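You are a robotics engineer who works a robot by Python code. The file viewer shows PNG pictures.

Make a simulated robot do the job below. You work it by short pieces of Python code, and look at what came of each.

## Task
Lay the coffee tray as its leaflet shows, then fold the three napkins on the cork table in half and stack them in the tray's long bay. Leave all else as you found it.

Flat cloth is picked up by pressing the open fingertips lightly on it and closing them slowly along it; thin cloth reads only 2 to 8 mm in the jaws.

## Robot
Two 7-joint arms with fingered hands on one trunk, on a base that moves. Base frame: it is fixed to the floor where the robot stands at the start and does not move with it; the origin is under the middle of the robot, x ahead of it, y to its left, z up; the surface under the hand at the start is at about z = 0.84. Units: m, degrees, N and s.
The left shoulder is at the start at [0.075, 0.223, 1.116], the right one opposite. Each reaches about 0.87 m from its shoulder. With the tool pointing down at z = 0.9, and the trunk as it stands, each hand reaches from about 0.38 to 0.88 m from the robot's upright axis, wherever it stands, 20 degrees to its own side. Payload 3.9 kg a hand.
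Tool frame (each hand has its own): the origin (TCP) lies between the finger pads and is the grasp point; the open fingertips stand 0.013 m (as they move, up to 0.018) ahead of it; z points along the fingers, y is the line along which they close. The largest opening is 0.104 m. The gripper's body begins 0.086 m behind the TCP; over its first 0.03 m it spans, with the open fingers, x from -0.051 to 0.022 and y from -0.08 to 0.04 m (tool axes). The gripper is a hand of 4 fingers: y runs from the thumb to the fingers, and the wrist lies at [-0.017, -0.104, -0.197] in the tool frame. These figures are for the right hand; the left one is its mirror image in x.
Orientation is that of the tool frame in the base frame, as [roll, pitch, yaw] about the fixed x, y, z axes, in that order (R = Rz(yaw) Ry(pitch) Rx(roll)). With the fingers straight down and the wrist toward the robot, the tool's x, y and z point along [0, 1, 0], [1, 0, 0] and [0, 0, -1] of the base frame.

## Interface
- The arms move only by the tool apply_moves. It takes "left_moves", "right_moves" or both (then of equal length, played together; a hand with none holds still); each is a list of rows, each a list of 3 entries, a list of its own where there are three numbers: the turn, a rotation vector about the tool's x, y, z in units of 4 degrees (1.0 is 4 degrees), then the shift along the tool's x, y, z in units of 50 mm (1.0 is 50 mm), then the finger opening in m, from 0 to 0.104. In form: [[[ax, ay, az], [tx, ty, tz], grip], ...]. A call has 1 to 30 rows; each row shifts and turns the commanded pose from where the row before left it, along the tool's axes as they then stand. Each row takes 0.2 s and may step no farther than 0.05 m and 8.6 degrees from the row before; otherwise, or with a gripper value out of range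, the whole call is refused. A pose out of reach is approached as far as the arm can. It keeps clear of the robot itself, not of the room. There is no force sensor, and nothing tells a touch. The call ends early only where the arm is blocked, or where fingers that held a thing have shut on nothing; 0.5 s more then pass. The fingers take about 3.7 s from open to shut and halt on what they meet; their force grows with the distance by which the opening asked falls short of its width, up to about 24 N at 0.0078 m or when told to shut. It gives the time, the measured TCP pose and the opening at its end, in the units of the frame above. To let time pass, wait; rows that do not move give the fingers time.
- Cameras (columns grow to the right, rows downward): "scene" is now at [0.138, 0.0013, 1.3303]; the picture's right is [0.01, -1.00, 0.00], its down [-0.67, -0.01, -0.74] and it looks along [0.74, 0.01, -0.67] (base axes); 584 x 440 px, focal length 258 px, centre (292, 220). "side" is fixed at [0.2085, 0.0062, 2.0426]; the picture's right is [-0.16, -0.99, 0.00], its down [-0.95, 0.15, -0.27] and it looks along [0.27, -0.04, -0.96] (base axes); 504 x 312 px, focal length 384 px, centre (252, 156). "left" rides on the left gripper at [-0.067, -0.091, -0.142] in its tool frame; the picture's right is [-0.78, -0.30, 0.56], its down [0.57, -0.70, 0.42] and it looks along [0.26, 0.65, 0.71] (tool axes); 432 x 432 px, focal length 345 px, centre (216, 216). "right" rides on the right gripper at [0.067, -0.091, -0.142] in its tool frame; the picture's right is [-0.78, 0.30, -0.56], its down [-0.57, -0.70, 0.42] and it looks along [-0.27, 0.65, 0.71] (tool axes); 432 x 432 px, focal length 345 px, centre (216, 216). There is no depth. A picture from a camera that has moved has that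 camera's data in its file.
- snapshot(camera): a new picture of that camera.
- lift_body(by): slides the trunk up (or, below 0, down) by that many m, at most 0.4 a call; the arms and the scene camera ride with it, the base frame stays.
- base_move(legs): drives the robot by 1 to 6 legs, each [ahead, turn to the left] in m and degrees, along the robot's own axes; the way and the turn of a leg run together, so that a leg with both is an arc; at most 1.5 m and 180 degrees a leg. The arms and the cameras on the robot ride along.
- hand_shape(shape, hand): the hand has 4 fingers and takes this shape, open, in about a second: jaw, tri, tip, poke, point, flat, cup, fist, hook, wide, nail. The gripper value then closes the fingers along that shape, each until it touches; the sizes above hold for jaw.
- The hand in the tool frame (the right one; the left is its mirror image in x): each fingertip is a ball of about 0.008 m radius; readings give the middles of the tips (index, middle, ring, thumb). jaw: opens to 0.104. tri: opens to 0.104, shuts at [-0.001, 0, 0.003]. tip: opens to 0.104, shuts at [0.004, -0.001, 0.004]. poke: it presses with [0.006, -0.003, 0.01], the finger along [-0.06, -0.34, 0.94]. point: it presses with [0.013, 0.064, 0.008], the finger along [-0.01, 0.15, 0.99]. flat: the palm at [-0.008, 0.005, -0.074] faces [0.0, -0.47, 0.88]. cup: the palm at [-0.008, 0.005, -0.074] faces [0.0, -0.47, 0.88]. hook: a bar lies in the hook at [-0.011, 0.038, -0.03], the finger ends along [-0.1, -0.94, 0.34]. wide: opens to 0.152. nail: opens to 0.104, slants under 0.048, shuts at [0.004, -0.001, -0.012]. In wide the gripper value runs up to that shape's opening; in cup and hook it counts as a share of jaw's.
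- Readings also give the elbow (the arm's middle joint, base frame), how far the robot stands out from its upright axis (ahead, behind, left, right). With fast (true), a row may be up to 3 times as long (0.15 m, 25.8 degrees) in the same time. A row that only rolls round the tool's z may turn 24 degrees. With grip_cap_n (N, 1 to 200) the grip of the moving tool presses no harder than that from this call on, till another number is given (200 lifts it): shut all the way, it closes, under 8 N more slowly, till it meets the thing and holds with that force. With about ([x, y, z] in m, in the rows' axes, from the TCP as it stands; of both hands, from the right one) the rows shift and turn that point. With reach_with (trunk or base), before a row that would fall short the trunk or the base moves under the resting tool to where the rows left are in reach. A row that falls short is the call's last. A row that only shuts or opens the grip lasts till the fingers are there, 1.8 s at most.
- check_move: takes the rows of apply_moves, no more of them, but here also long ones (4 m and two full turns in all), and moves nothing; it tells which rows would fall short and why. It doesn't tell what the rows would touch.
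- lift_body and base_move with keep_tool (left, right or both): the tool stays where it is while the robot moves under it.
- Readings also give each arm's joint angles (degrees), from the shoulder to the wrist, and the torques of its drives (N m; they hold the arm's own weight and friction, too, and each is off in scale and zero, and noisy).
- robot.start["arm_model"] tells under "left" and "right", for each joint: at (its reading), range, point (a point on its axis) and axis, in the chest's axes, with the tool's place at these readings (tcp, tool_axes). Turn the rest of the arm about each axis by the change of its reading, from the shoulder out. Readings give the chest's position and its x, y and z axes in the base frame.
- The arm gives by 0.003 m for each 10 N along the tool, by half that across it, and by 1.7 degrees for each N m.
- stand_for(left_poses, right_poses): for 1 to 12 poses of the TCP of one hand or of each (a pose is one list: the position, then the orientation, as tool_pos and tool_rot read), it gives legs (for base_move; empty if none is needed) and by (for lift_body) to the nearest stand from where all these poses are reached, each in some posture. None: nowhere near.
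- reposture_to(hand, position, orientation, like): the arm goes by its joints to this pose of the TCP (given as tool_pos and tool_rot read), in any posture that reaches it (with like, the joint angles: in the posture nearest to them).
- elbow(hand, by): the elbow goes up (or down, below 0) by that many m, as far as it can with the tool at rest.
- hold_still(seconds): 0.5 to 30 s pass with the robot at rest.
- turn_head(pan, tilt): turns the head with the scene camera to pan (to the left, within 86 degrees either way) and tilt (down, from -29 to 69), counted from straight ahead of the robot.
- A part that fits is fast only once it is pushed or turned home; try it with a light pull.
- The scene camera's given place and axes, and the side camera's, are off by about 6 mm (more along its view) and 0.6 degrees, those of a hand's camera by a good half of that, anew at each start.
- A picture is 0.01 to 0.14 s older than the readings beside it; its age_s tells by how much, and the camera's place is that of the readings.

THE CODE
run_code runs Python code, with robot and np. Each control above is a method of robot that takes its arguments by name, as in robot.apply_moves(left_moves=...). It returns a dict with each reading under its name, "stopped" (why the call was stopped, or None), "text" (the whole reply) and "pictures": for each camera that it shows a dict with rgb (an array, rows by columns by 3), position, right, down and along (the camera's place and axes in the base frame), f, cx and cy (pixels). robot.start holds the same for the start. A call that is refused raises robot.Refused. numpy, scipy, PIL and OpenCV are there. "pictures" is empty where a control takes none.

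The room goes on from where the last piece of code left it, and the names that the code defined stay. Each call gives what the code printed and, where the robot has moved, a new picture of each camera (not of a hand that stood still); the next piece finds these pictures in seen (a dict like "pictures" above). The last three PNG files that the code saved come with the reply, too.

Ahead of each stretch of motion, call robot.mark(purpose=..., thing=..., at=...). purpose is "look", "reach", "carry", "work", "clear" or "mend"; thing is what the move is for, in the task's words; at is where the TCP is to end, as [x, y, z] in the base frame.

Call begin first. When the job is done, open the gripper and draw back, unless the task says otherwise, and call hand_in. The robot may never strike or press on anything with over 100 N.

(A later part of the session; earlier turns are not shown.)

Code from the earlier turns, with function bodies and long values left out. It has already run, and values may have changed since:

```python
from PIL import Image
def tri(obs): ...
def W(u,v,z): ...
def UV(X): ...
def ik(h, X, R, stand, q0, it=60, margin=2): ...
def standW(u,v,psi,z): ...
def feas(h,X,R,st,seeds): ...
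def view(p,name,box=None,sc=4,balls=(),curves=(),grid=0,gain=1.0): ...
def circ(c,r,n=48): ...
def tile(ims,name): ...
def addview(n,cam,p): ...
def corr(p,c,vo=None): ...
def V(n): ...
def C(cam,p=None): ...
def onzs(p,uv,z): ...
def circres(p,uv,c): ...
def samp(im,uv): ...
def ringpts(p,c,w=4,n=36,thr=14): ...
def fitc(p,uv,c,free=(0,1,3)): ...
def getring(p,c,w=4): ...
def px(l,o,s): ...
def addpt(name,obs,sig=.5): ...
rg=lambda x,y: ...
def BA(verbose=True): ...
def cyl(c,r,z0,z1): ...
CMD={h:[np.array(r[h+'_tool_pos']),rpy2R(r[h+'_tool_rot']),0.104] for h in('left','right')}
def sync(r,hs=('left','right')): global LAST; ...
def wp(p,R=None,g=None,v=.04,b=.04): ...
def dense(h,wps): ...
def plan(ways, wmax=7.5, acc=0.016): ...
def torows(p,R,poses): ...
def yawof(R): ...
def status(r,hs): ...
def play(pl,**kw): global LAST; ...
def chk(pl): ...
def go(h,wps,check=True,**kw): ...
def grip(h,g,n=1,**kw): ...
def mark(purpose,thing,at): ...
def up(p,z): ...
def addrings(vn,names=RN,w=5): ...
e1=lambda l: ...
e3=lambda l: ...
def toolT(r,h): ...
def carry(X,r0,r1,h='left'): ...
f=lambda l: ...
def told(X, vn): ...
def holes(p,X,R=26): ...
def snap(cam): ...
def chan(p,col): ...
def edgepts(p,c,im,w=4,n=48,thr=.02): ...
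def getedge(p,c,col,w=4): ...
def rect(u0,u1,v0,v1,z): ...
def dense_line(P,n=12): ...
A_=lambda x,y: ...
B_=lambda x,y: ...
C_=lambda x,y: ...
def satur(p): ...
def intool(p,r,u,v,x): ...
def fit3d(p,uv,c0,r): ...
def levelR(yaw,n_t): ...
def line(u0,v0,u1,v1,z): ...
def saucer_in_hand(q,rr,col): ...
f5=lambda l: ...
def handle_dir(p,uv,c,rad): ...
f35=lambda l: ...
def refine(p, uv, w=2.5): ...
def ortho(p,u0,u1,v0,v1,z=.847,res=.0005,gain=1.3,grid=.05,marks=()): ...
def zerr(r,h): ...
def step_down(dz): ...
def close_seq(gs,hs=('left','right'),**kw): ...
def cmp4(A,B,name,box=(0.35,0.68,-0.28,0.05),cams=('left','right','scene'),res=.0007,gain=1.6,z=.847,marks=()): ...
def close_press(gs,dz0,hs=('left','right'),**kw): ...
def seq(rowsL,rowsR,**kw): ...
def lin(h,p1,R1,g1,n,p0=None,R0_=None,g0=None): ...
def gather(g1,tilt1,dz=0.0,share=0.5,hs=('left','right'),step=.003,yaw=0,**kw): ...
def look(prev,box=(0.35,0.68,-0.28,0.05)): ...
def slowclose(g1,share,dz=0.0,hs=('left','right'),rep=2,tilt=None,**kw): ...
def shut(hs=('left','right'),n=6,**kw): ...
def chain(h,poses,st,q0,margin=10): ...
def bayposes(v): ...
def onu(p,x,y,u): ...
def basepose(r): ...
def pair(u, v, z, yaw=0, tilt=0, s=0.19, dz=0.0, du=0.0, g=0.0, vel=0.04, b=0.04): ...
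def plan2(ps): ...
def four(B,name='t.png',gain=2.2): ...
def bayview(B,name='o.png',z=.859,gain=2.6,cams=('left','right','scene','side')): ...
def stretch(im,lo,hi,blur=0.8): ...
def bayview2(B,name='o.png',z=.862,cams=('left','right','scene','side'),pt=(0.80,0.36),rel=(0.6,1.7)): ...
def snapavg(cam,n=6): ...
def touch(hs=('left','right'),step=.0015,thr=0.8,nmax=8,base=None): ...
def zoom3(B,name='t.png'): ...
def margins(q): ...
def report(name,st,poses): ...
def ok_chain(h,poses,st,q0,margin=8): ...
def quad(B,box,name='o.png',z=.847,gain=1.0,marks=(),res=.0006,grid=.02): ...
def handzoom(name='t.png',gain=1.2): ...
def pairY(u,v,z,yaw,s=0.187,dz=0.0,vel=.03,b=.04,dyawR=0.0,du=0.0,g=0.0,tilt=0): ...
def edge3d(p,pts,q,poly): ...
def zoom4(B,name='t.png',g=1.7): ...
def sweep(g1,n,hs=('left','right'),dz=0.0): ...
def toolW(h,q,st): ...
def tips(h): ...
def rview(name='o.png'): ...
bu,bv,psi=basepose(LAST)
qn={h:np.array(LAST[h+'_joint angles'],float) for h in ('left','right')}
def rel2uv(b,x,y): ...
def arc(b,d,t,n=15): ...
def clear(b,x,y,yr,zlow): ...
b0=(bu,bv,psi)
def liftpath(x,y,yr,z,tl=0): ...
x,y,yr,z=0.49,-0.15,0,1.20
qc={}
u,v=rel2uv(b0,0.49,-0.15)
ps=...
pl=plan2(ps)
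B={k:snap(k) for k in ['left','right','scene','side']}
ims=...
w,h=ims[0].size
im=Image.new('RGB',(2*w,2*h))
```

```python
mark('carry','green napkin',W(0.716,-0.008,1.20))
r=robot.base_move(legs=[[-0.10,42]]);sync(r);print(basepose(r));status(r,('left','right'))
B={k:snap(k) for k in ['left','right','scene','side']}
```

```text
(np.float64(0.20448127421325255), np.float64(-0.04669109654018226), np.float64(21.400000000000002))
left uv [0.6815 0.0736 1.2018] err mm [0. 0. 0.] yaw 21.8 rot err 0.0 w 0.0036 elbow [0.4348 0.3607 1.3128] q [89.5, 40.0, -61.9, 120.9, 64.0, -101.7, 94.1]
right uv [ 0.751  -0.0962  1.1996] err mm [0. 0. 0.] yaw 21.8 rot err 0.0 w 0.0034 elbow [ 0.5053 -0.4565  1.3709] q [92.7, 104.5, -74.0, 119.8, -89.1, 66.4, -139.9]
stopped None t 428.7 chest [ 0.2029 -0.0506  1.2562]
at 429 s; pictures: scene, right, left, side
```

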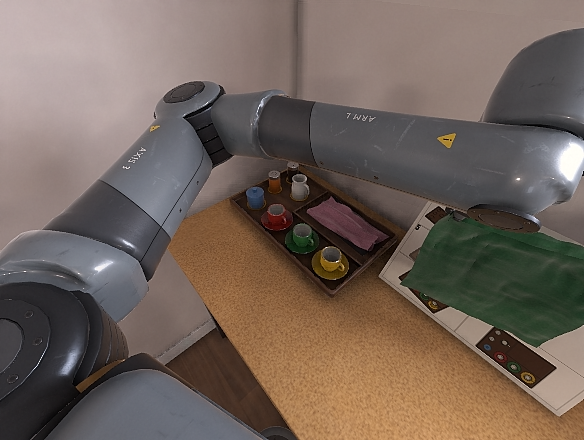

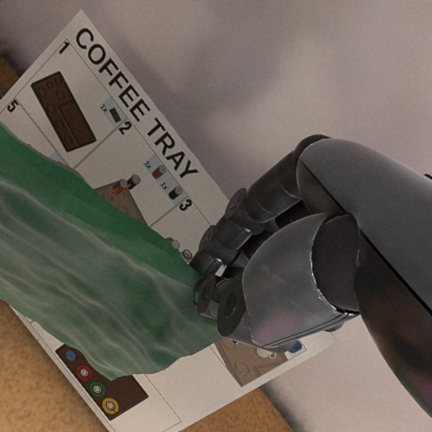

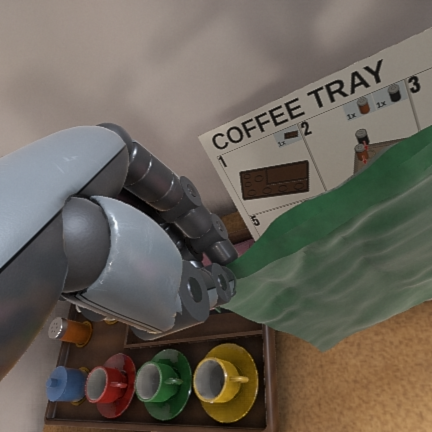

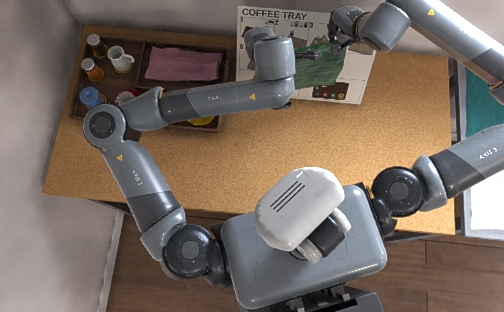

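```python
VC=0.363
ps=[pair(0.70,0.16,1.19,8,0,s=.183,vel=.03,b=.08),pair(0.715,0.33,1.165,0,0,s=.184,vel=.028,b=.05),pair(0.757,VC,1.112,0,0,s=.184,vel=.016)]
pl=plan2(ps);print(len(pl['left']))
full=plan2(ps+[pair(uu,VC,zz,0,0,s=.184,vel=.02,b=.01) for uu,zz in [(0.765,1.08),(0.81,1.025),(0.86,0.975),(0.84,0.925),(0.79,0.892)]])
ok=chk(full);print(ok)
if ok:
    mark('carry','green napkin',W(0.757,VC,1.112))
    try: play(pl)
    except RuntimeError as e: print(e)
    B={k:snap(k) for k in ['left','right','scene','side']}
    four(B)
```

```text
18
True
left uv [0.758  0.4551 1.1111] err mm [ 1.   0.1 -0.9] yaw 0.1 rot err 0.2 w 0.0034 elbow [0.3042 0.4586 1.258 ] q [64.4, 66.5, -52.3, 89.0, 78.2, -61.4, 14.8]
right uv [0.7579 0.2712 1.1112] err mm [ 0.9  0.2 -0.8] yaw 0.2 rot err 0.2 w 0.0034 elbow [ 0.6169 -0.0853  1.3419] q [102.8, 20.8, -82.1, 59.6, -110.8, 83.6, -97.3]
stopped None t 432.9 chest [ 0.2033 -0.0504  1.2558]
at 435 s; pictures: scene, right, left, side, t.png
```

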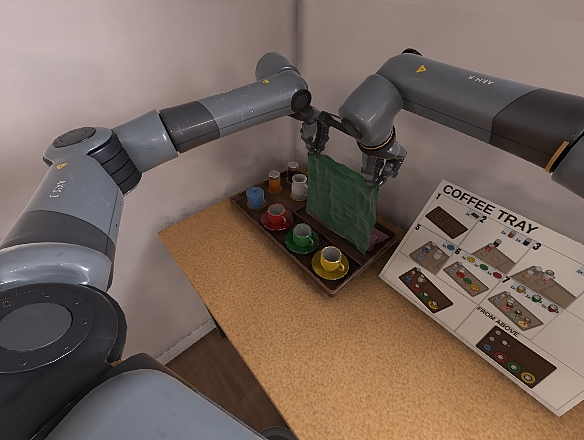

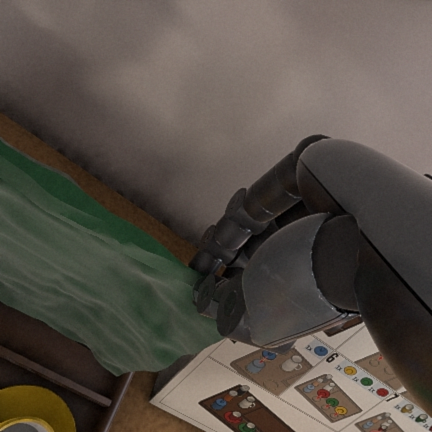

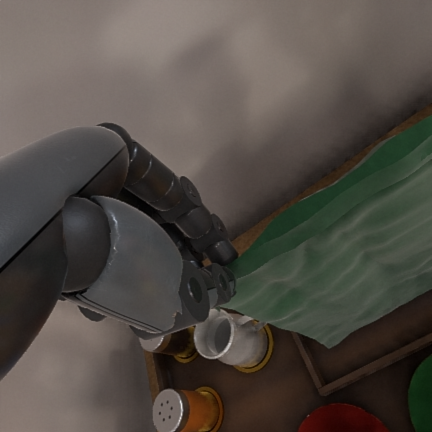

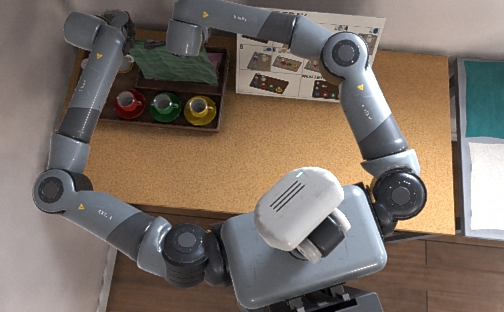

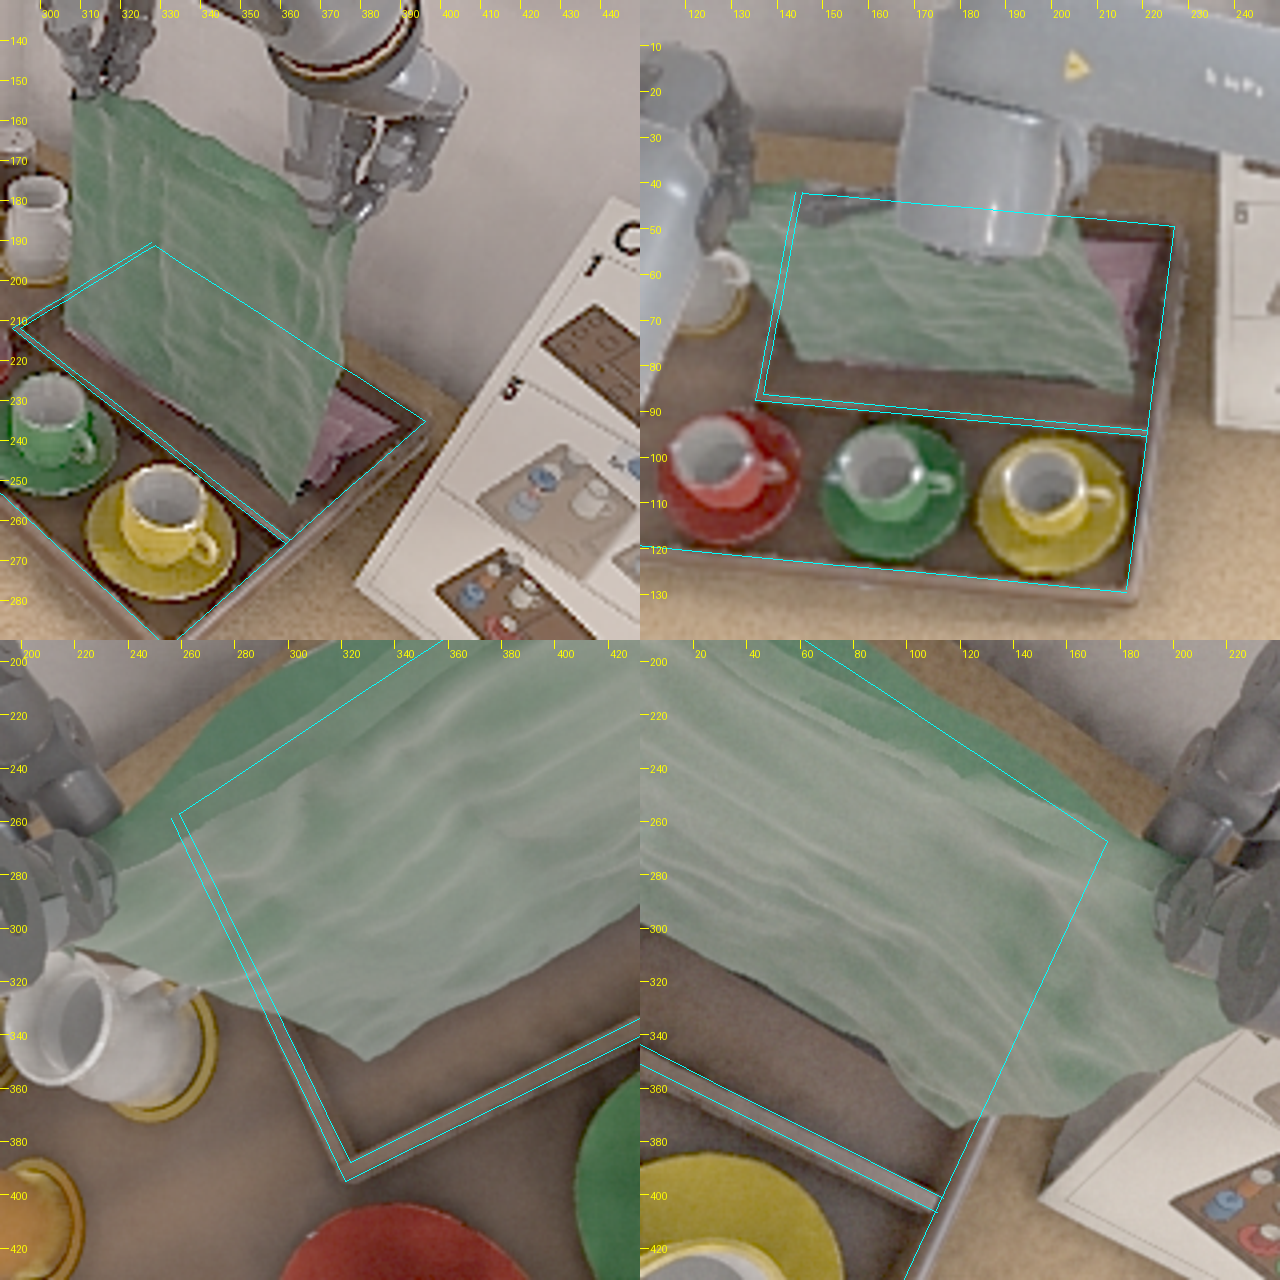

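```python
for nm,obs in (('LL',[(B['scene'],306.3,211.5),(B['side'],144.5,78.7),(B['left'],329,349.5)]),('LR',[(B['scene'],363,256.5),(B['side'],218,86),(B['right'],119.5,375)])):
    X,r=tri(obs);print(nm,UV(X),r)
    for i in (0,1):
        X,r=tri([obs[i],obs[2]]);print('   ',i,UV(X),r)
    X,r=tri(obs[:2]);print('   ss',UV(X),r)
B2={k:snap(k) for k in ['left','right','scene','side']}
four(B2)
```

```text
LL [0.7626 0.4761 0.8721] [[-0.3, -0.1], [0.6, 0.1], [-1.1, 0.1]]
    0 [0.7622 0.4747 0.8727] [[-0.1, -0.0], [0.1, -0.2]]
    1 [0.7598 0.4745 0.8793] [[0.4, -0.1], [-0.7, 1.1]]
   ss [0.7664 0.4798 0.8662] [[-0.3, 0.1], [0.2, -0.2]]
LR [0.7527 0.2278 0.8815] [[1.3, -0.5], [-0.1, 0.7], [-1.9, 0.2]]
    0 [0.7515 0.2279 0.8811] [[1.0, -0.2], [-2.7, 1.3]]
    1 [0.753  0.2271 0.8858] [[-0.1, 0.1], [0.3, -0.2]]
   ss [0.7603 0.2316 0.868 ] [[0.9, 0.1], [-0.7, 0.4]]
at 435 s; pictures: t.png
```

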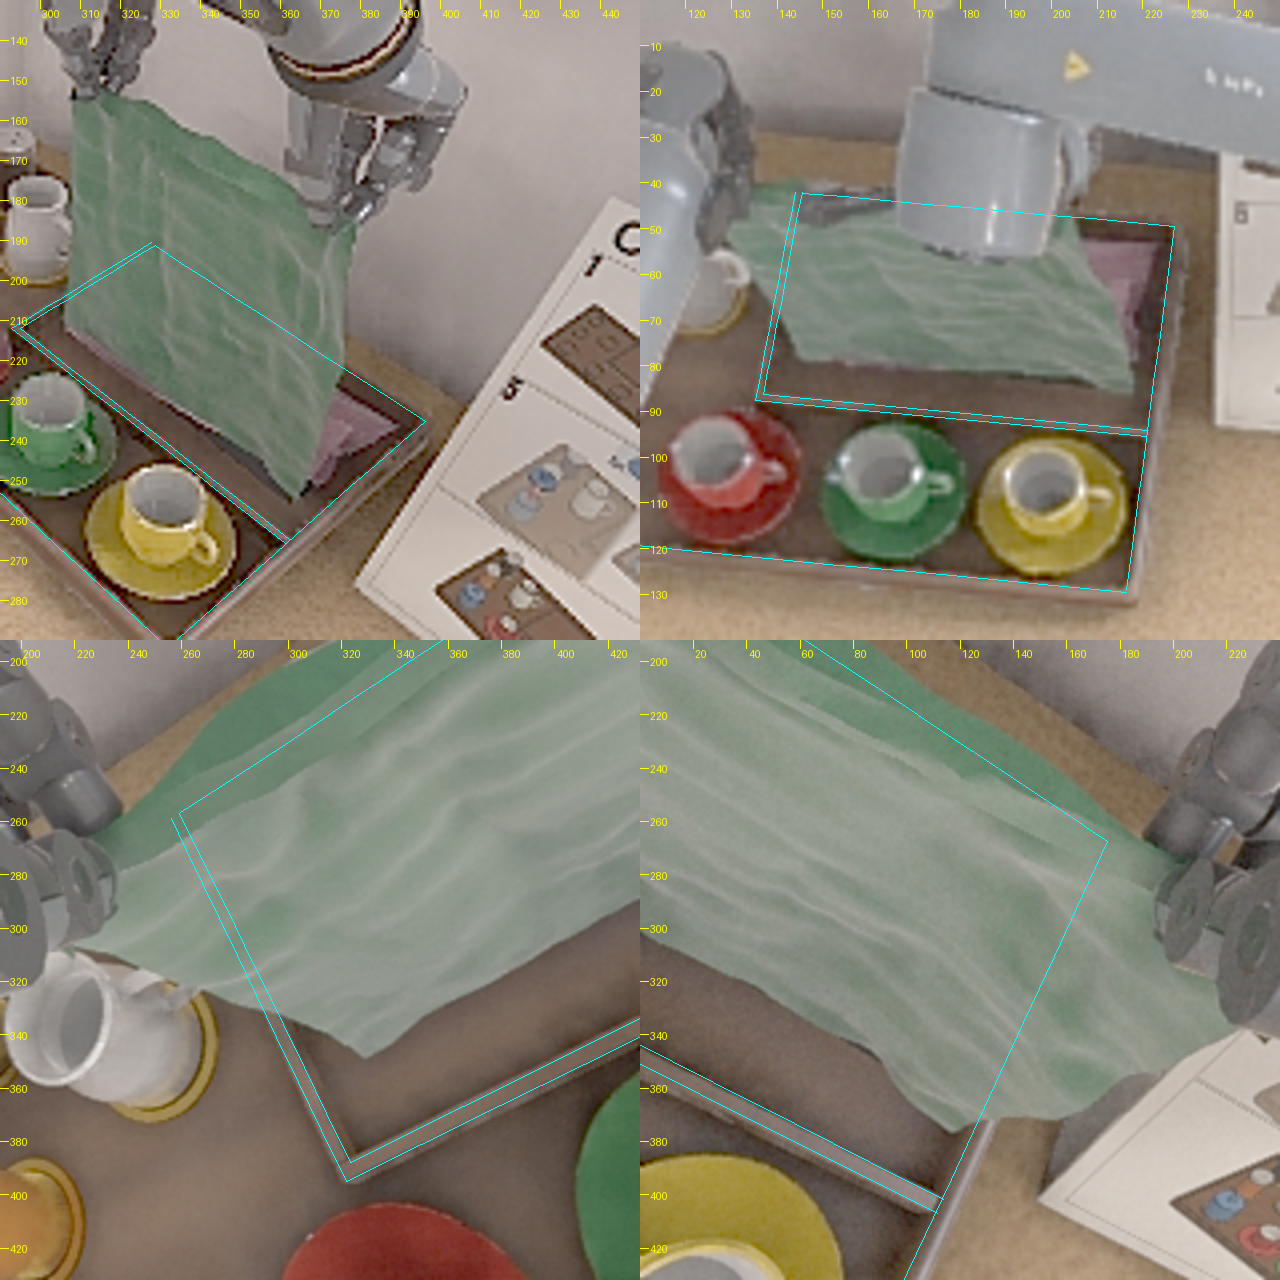

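```python
VC=0.368
mark('work','green napkin',W(0.86,VC,0.995))
ps=[pair(0.764,VC,1.100,0,0,s=.184,dz=-0.004,vel=.008,b=.008),pair(0.782,VC,1.074,0,0,s=.184,dz=-0.004,vel=.01,b=.02),pair(0.86,VC,0.995,0,0,s=.184,dz=-0.003,vel=.014)]
pl=plan2(ps);print(len(pl['left']))
if chk(pl):
    try: play(pl)
    except RuntimeError as e: print(e)
    B={k:snap(k) for k in ['left','right','scene','side']}
    four(B);bayview(B,z=.863,gain=2.0)
```

```text
14
left uv [0.8603 0.4595 0.9955] err mm [ 0.3 -0.5  0.5] yaw 0.2 rot err 0.2 w 0.0034 elbow [0.4183 0.3762 1.216 ] q [70.3, 38.0, -59.4, 46.7, 77.9, -50.4, -1.7]
right uv [0.8601 0.2761 0.9918] err mm [ 0.1  0.1 -0.2] yaw 0.2 rot err 0.2 w 0.0034 elbow [ 0.5894 -0.0336  1.2568] q [91.2, 4.5, -84.1, 22.9, -114.3, 65.0, -113.9]
stopped None t 437.8 chest [ 0.2032 -0.0507  1.2559]
at 438 s; pictures: scene, right, left, side, t.png, o.png
```

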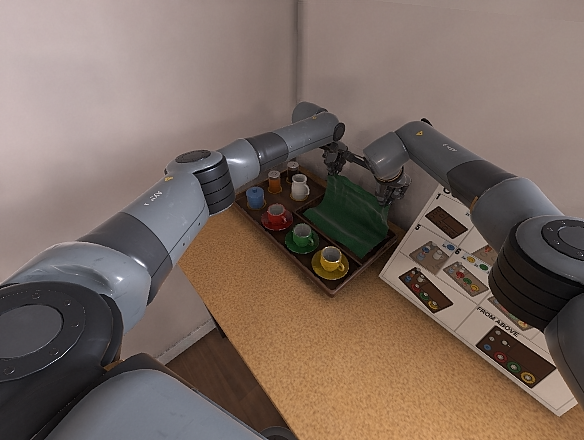

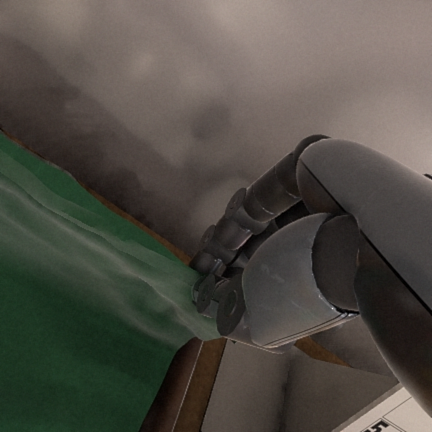

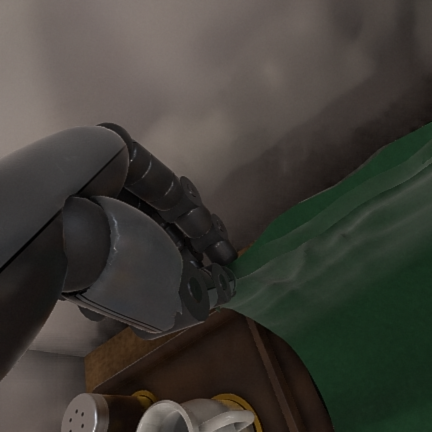

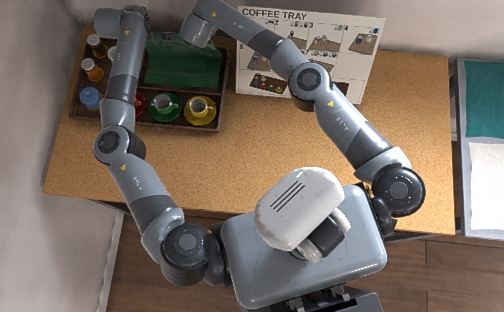

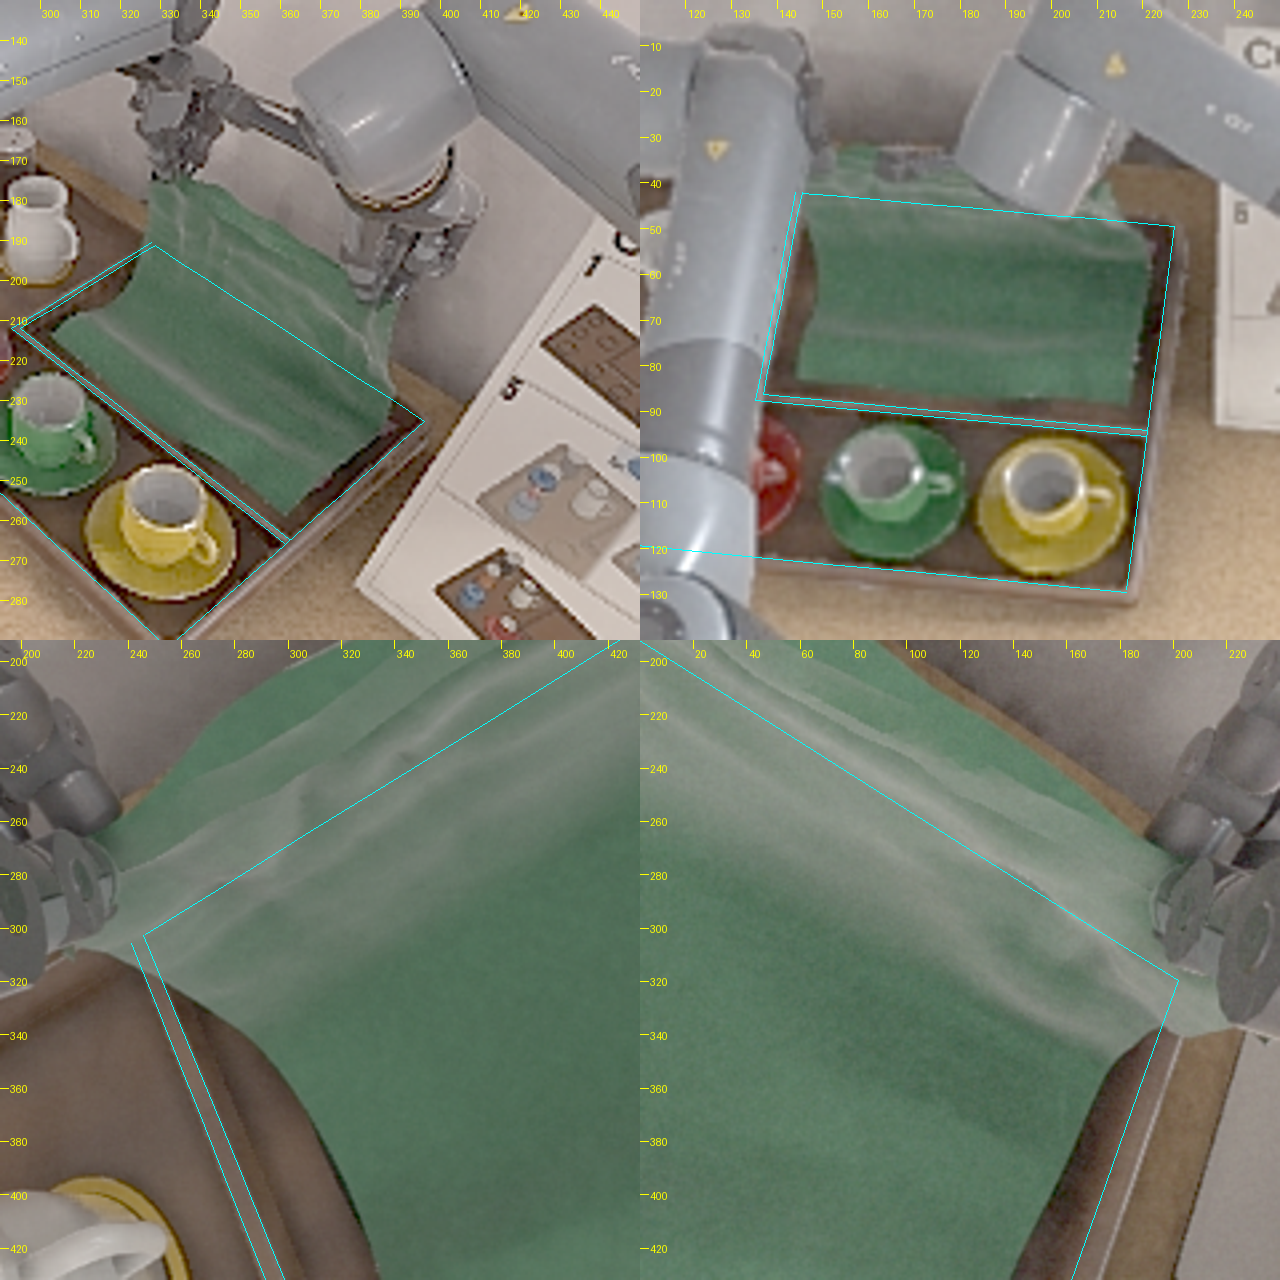

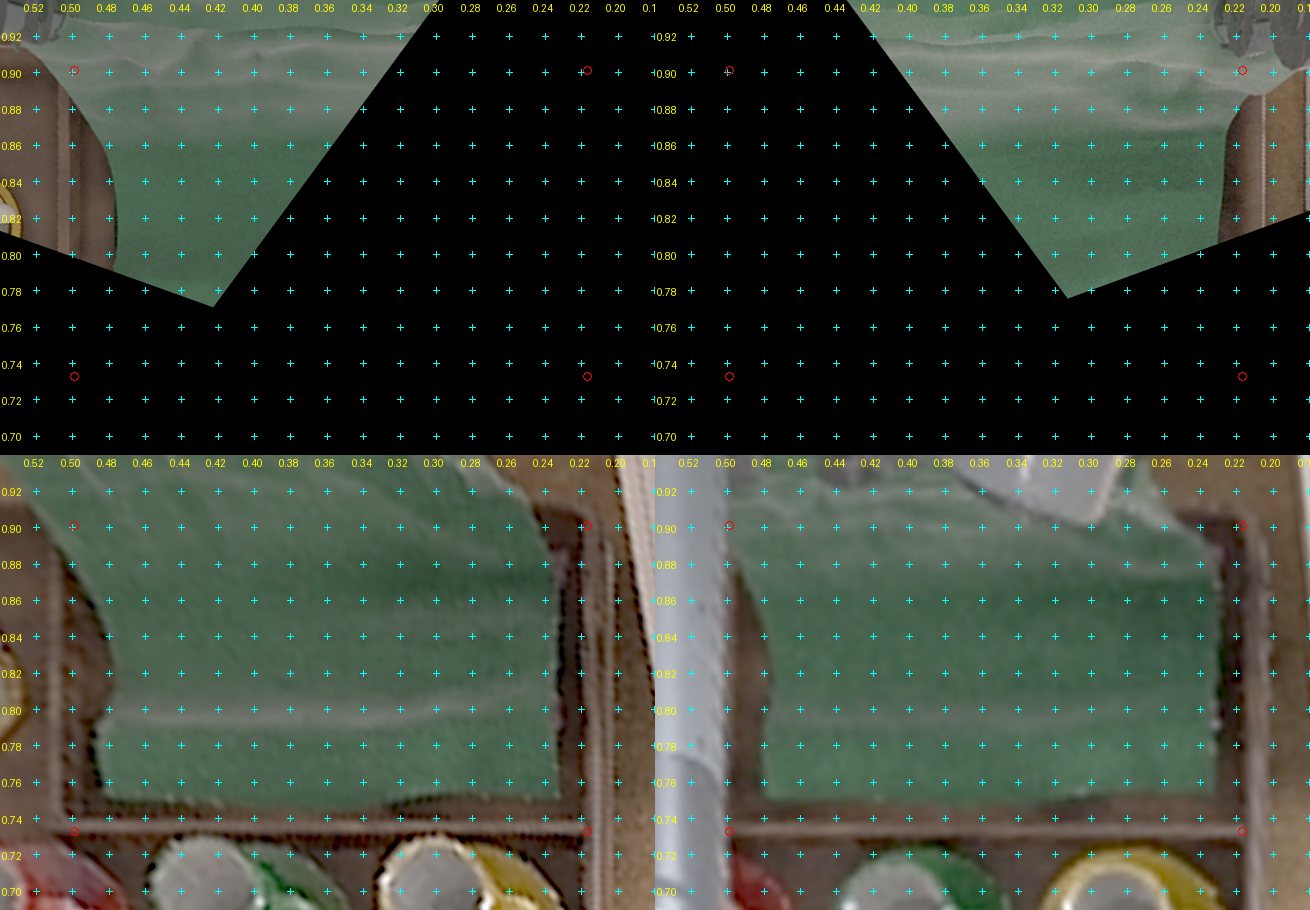

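```python
VC=0.366
mark('work','green napkin',W(0.769,VC,0.889))
ps=[pair(0.855,0.368,0.964,0,0,s=.184,dz=-0.002,vel=.012,b=.02),pair(0.812,0.367,0.940,0,0,s=.184,vel=.014,b=.025),pair(0.78,VC,0.912,0,0,s=.184,vel=.012,b=.015),pair(0.769,VC,0.890,0,0,s=.184,vel=.008)]
pl=plan2(ps);print(len(pl['left']))
if chk(pl):
    try: play(pl)
    except RuntimeError as e: print(e)
    B={k:snapavg(k,3) for k in ['left','right','scene','side']}
    zoom4(B);bayview(B,z=.866,gain=2.0)
```

```text
13
left uv [0.7689 0.4575 0.8905] err mm [-0.1 -0.5  0.5] yaw -0.1 rot err 0.2 w 0.0034 elbow [0.324  0.4318 1.168 ] q [51.3, 52.7, -61.3, 74.3, 66.6, -39.8, 12.3]
right uv [0.7691 0.2742 0.8901] err mm [0.1 0.2 0.1] yaw 0.1 rot err 0.1 w 0.0034 elbow [ 0.5976 -0.0478  1.227 ] q [85.6, 6.1, -93.0, 43.5, -120.5, 66.0, -91.0]
stopped None t 440.9 chest [ 0.2029 -0.0507  1.2562]
at 441 s; pictures: scene, right, left, side, t.png, o.png
```

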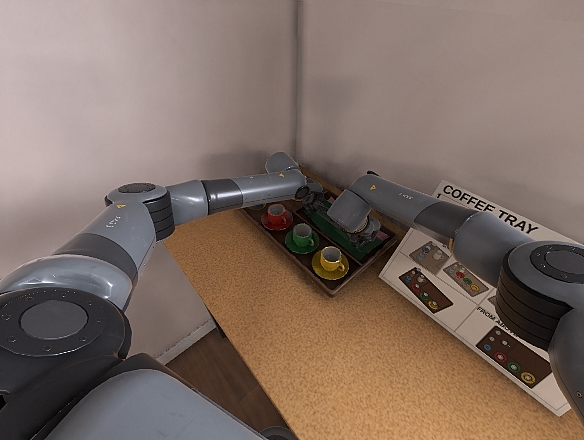

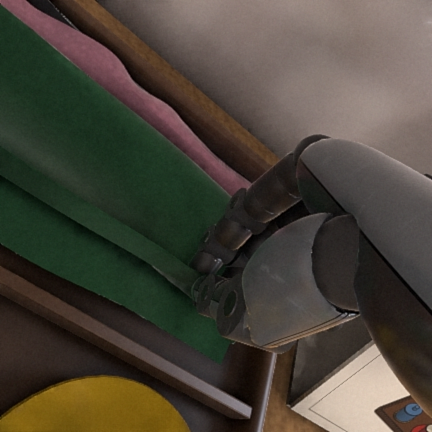

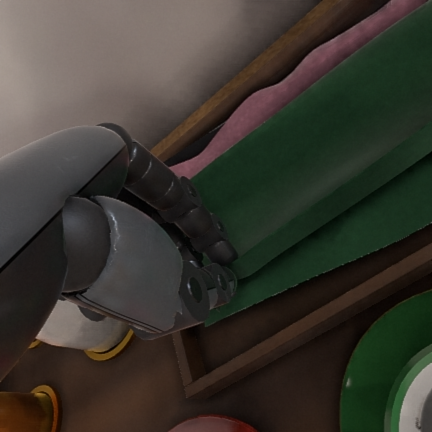

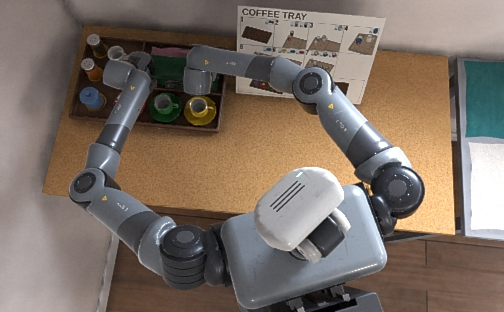

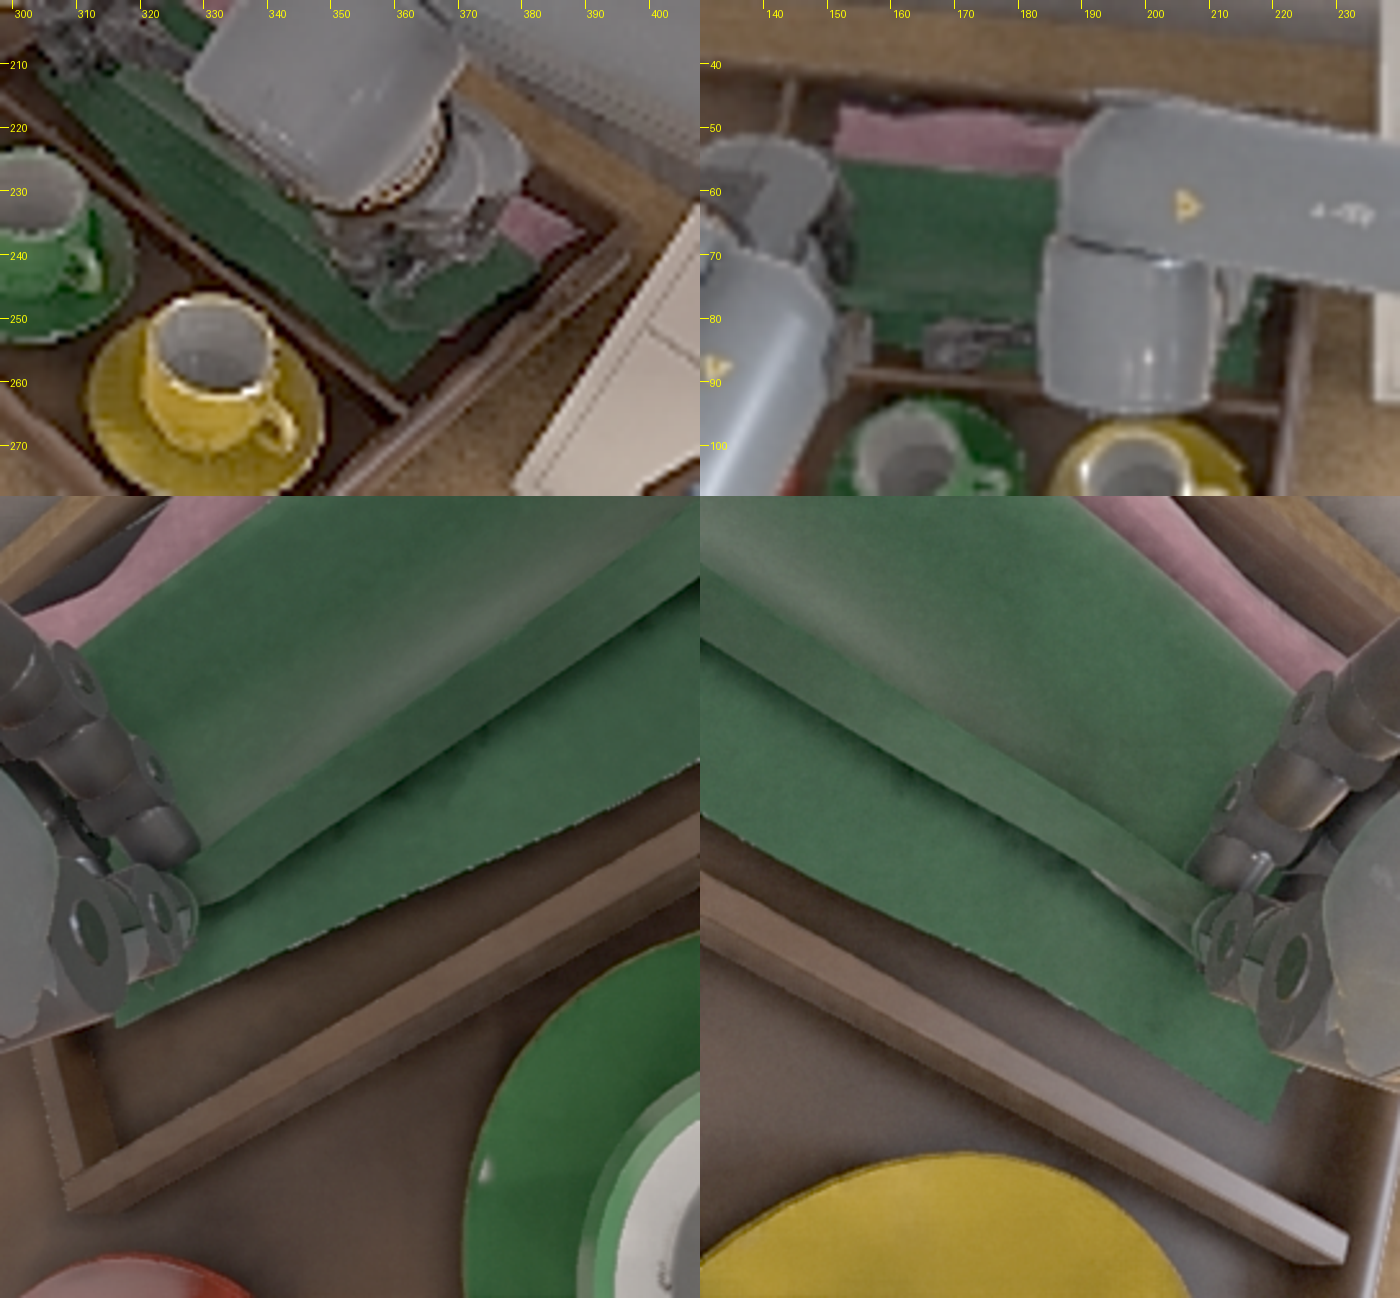

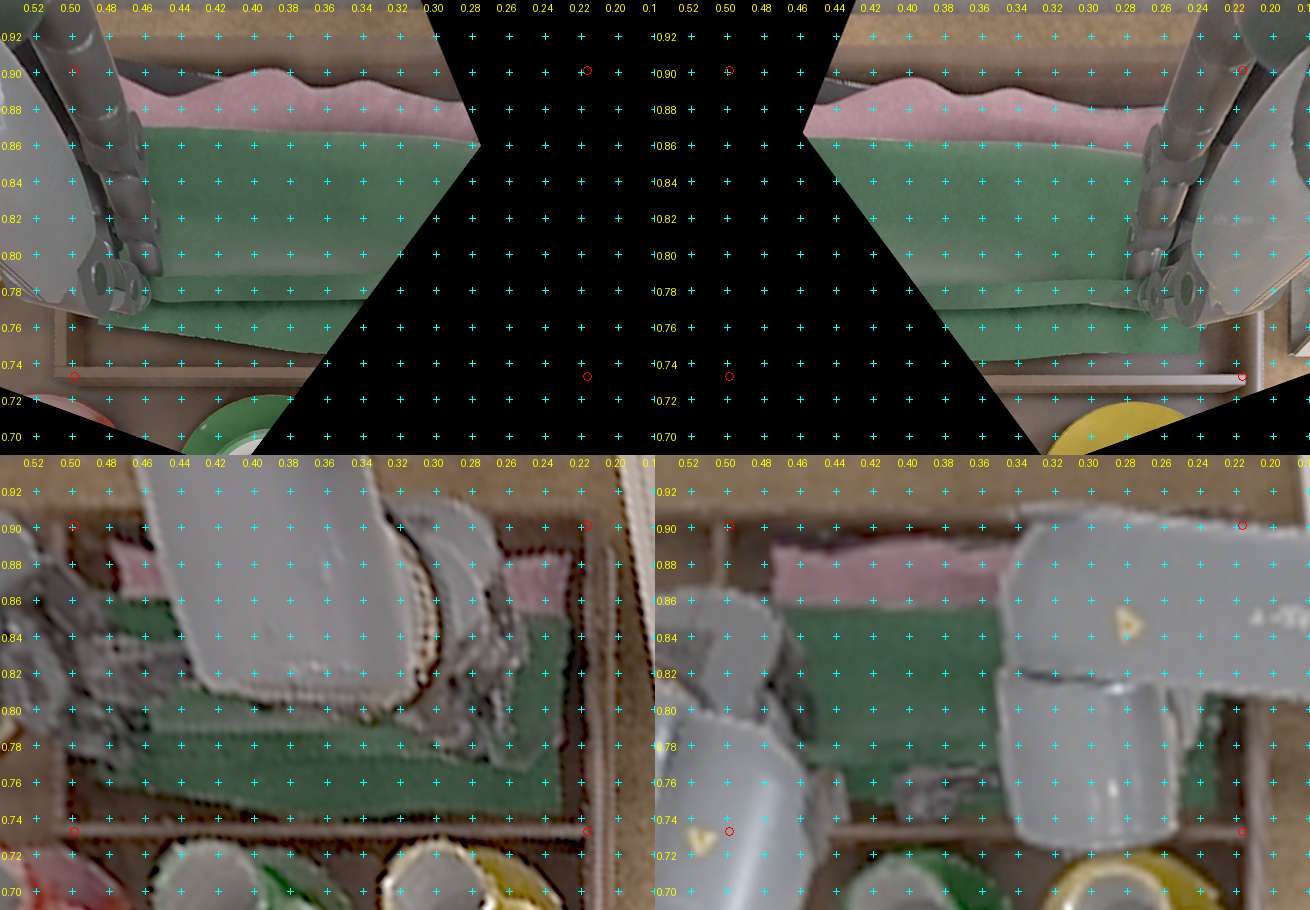

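```python
VC=0.369
mark('mend','green napkin',W(0.836,VC,1.072))
ps=[pair(0.795,0.367,0.935,0,0,s=.184,vel=.014,b=.03),pair(0.83,VC,1.01,0,0,s=.184,dz=-0.003,vel=.018,b=.03),pair(0.836,VC,1.072,0,0,s=.184,dz=-0.004,vel=.012)]
pl=plan2(ps);print(len(pl['left']))
if chk(pl):
    try: play(pl)
    except RuntimeError as e: print(e)
    B={k:snapavg(k,3) for k in ['left','right','scene','side']}
    zoom4(B);bayview(B,z=.866,gain=2.0)
```

```text
14
left uv [0.8355 0.4606 1.0727] err mm [-0.5 -0.4  0.7] yaw -0.0 rot err 0.1 w 0.0034 elbow [0.385  0.4119 1.2419] q [71.2, 48.7, -56.7, 62.6, 77.3, -58.0, 5.1]
right uv [0.8359 0.2769 1.0678] err mm [-0.1 -0.1 -0.2] yaw 0.2 rot err 0.2 w 0.0034 elbow [ 0.606 -0.057  1.305] q [98.3, 12.9, -84.4, 37.5, -110.8, 73.3, -109.5]
stopped None t 444.2 chest [ 0.2028 -0.051   1.2551]
at 444 s; pictures: scene, right, left, side, t.png, o.png
```

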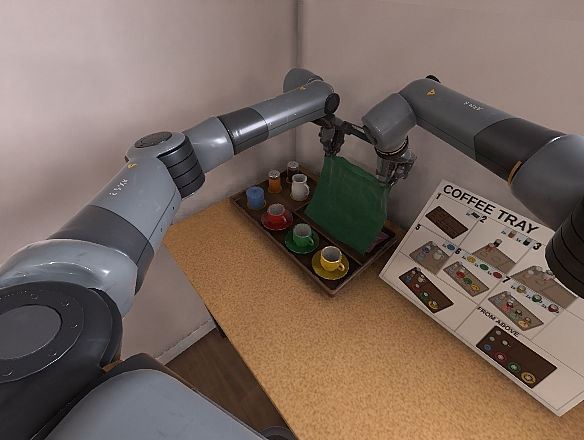

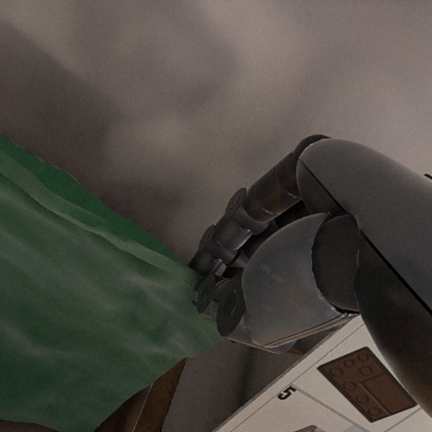

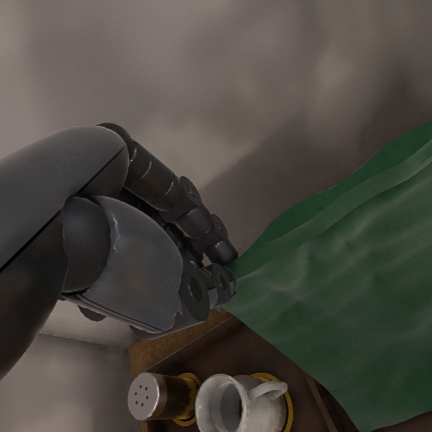

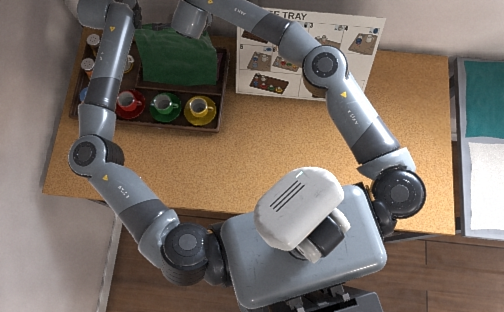

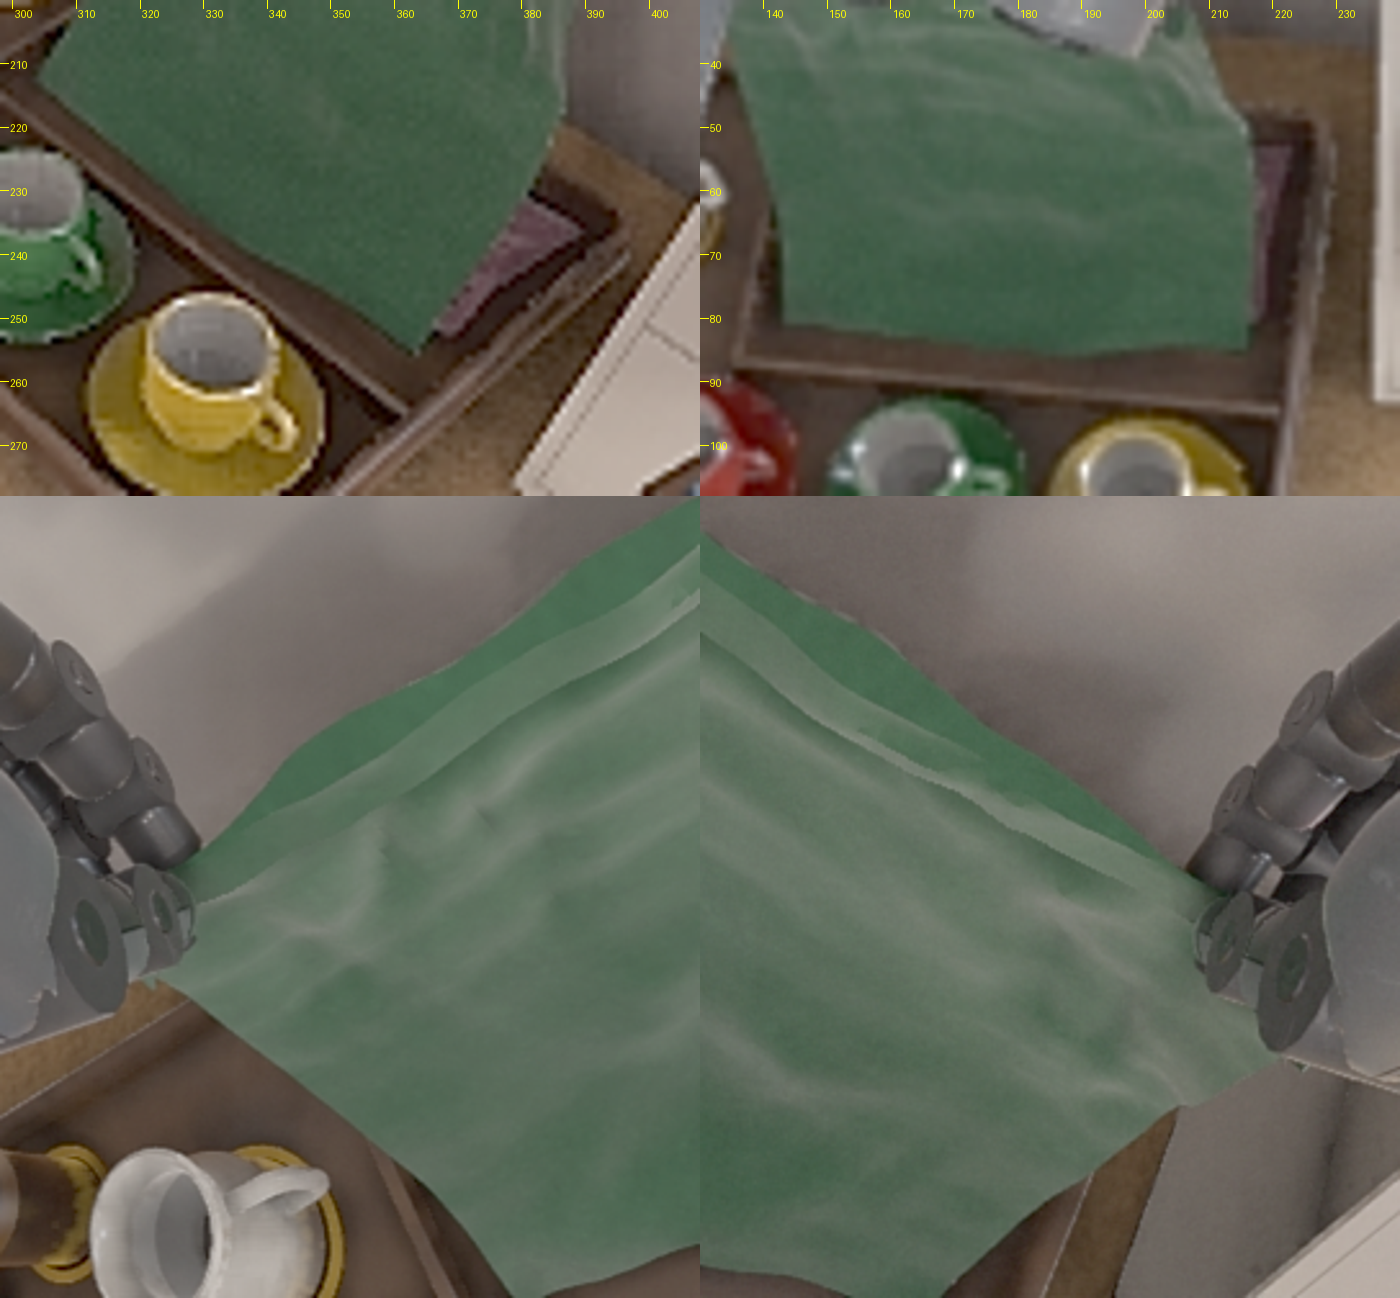

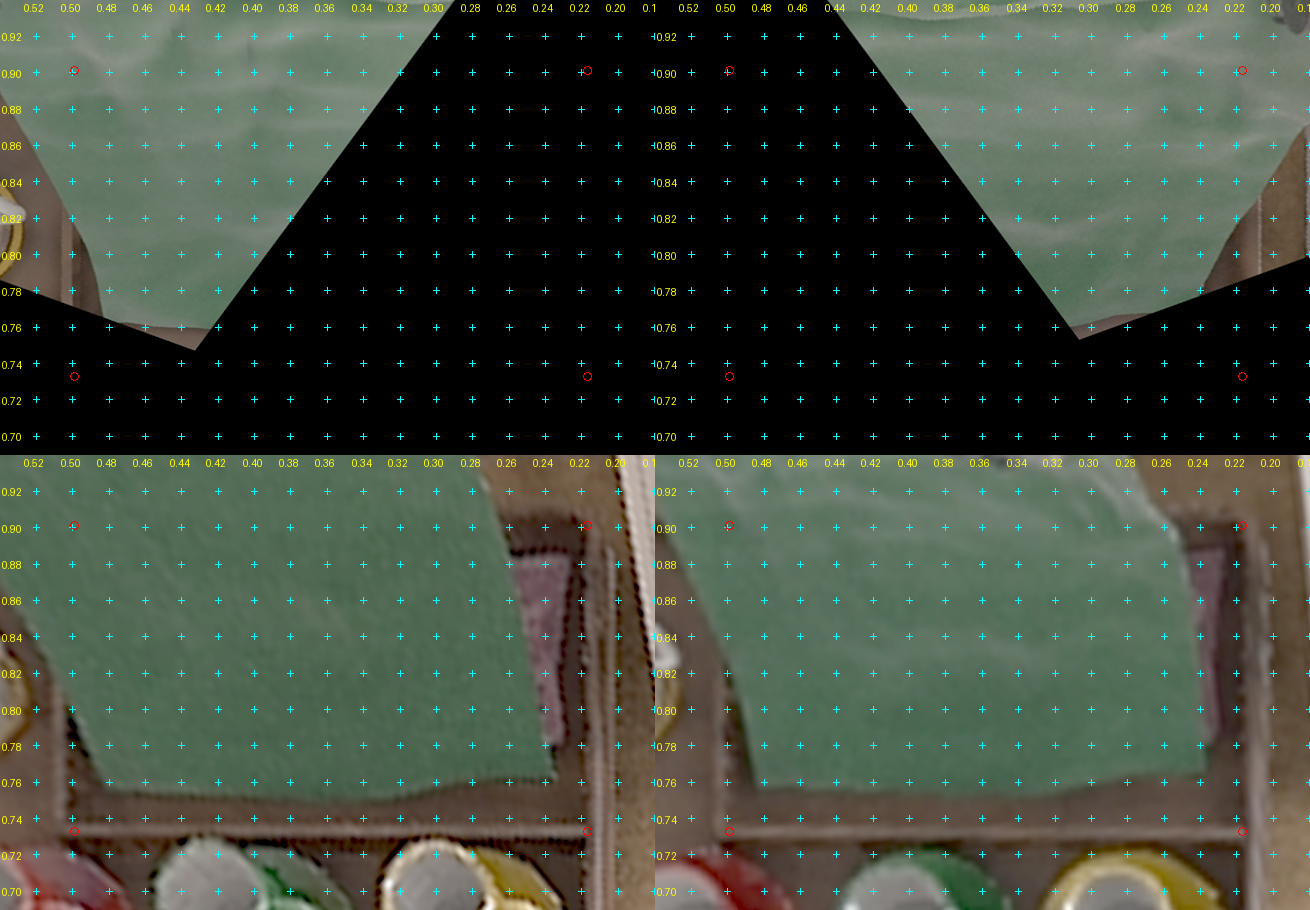

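```python
VC=0.367
mark('work','green napkin',W(0.866,VC,1.0))
ps=[pair(0.861,VC,1.073,0,0,s=.184,dz=-0.005,vel=.008,b=.004),pair(0.868,VC,1.045,0,0,s=.184,dz=-0.004,vel=.011,b=.015),pair(0.866,VC,0.995,0,0,s=.184,dz=-0.003,vel=.012)]
pl=plan2(ps);print(len(pl['left']))
if chk(pl):
    try: play(pl)
    except RuntimeError as e: print(e)
    B={k:snapavg(k,3) for k in ['left','right','scene','side']}
    zoom4(B);bayview(B,z=.866,gain=2.0)
```

```text
11
left uv [0.8666 0.4586 0.9954] err mm [ 0.6 -0.4  0.4] yaw -0.0 rot err 0.0 w 0.0034 elbow [0.4275 0.3652 1.2149] q [71.1, 35.1, -57.3, 42.2, 77.3, -51.0, -4.3]
right uv [0.8664 0.2755 0.9912] err mm [ 0.4  0.5 -0.8] yaw 0.1 rot err 0.1 w 0.0034 elbow [ 0.585  -0.0285  1.255 ] q [91.5, 3.2, -85.4, 19.5, -112.3, 63.8, -115.8]
stopped None t 447.1 chest [ 0.2032 -0.0507  1.2551]
at 447 s; pictures: scene, right, left, side, t.png, o.png
```

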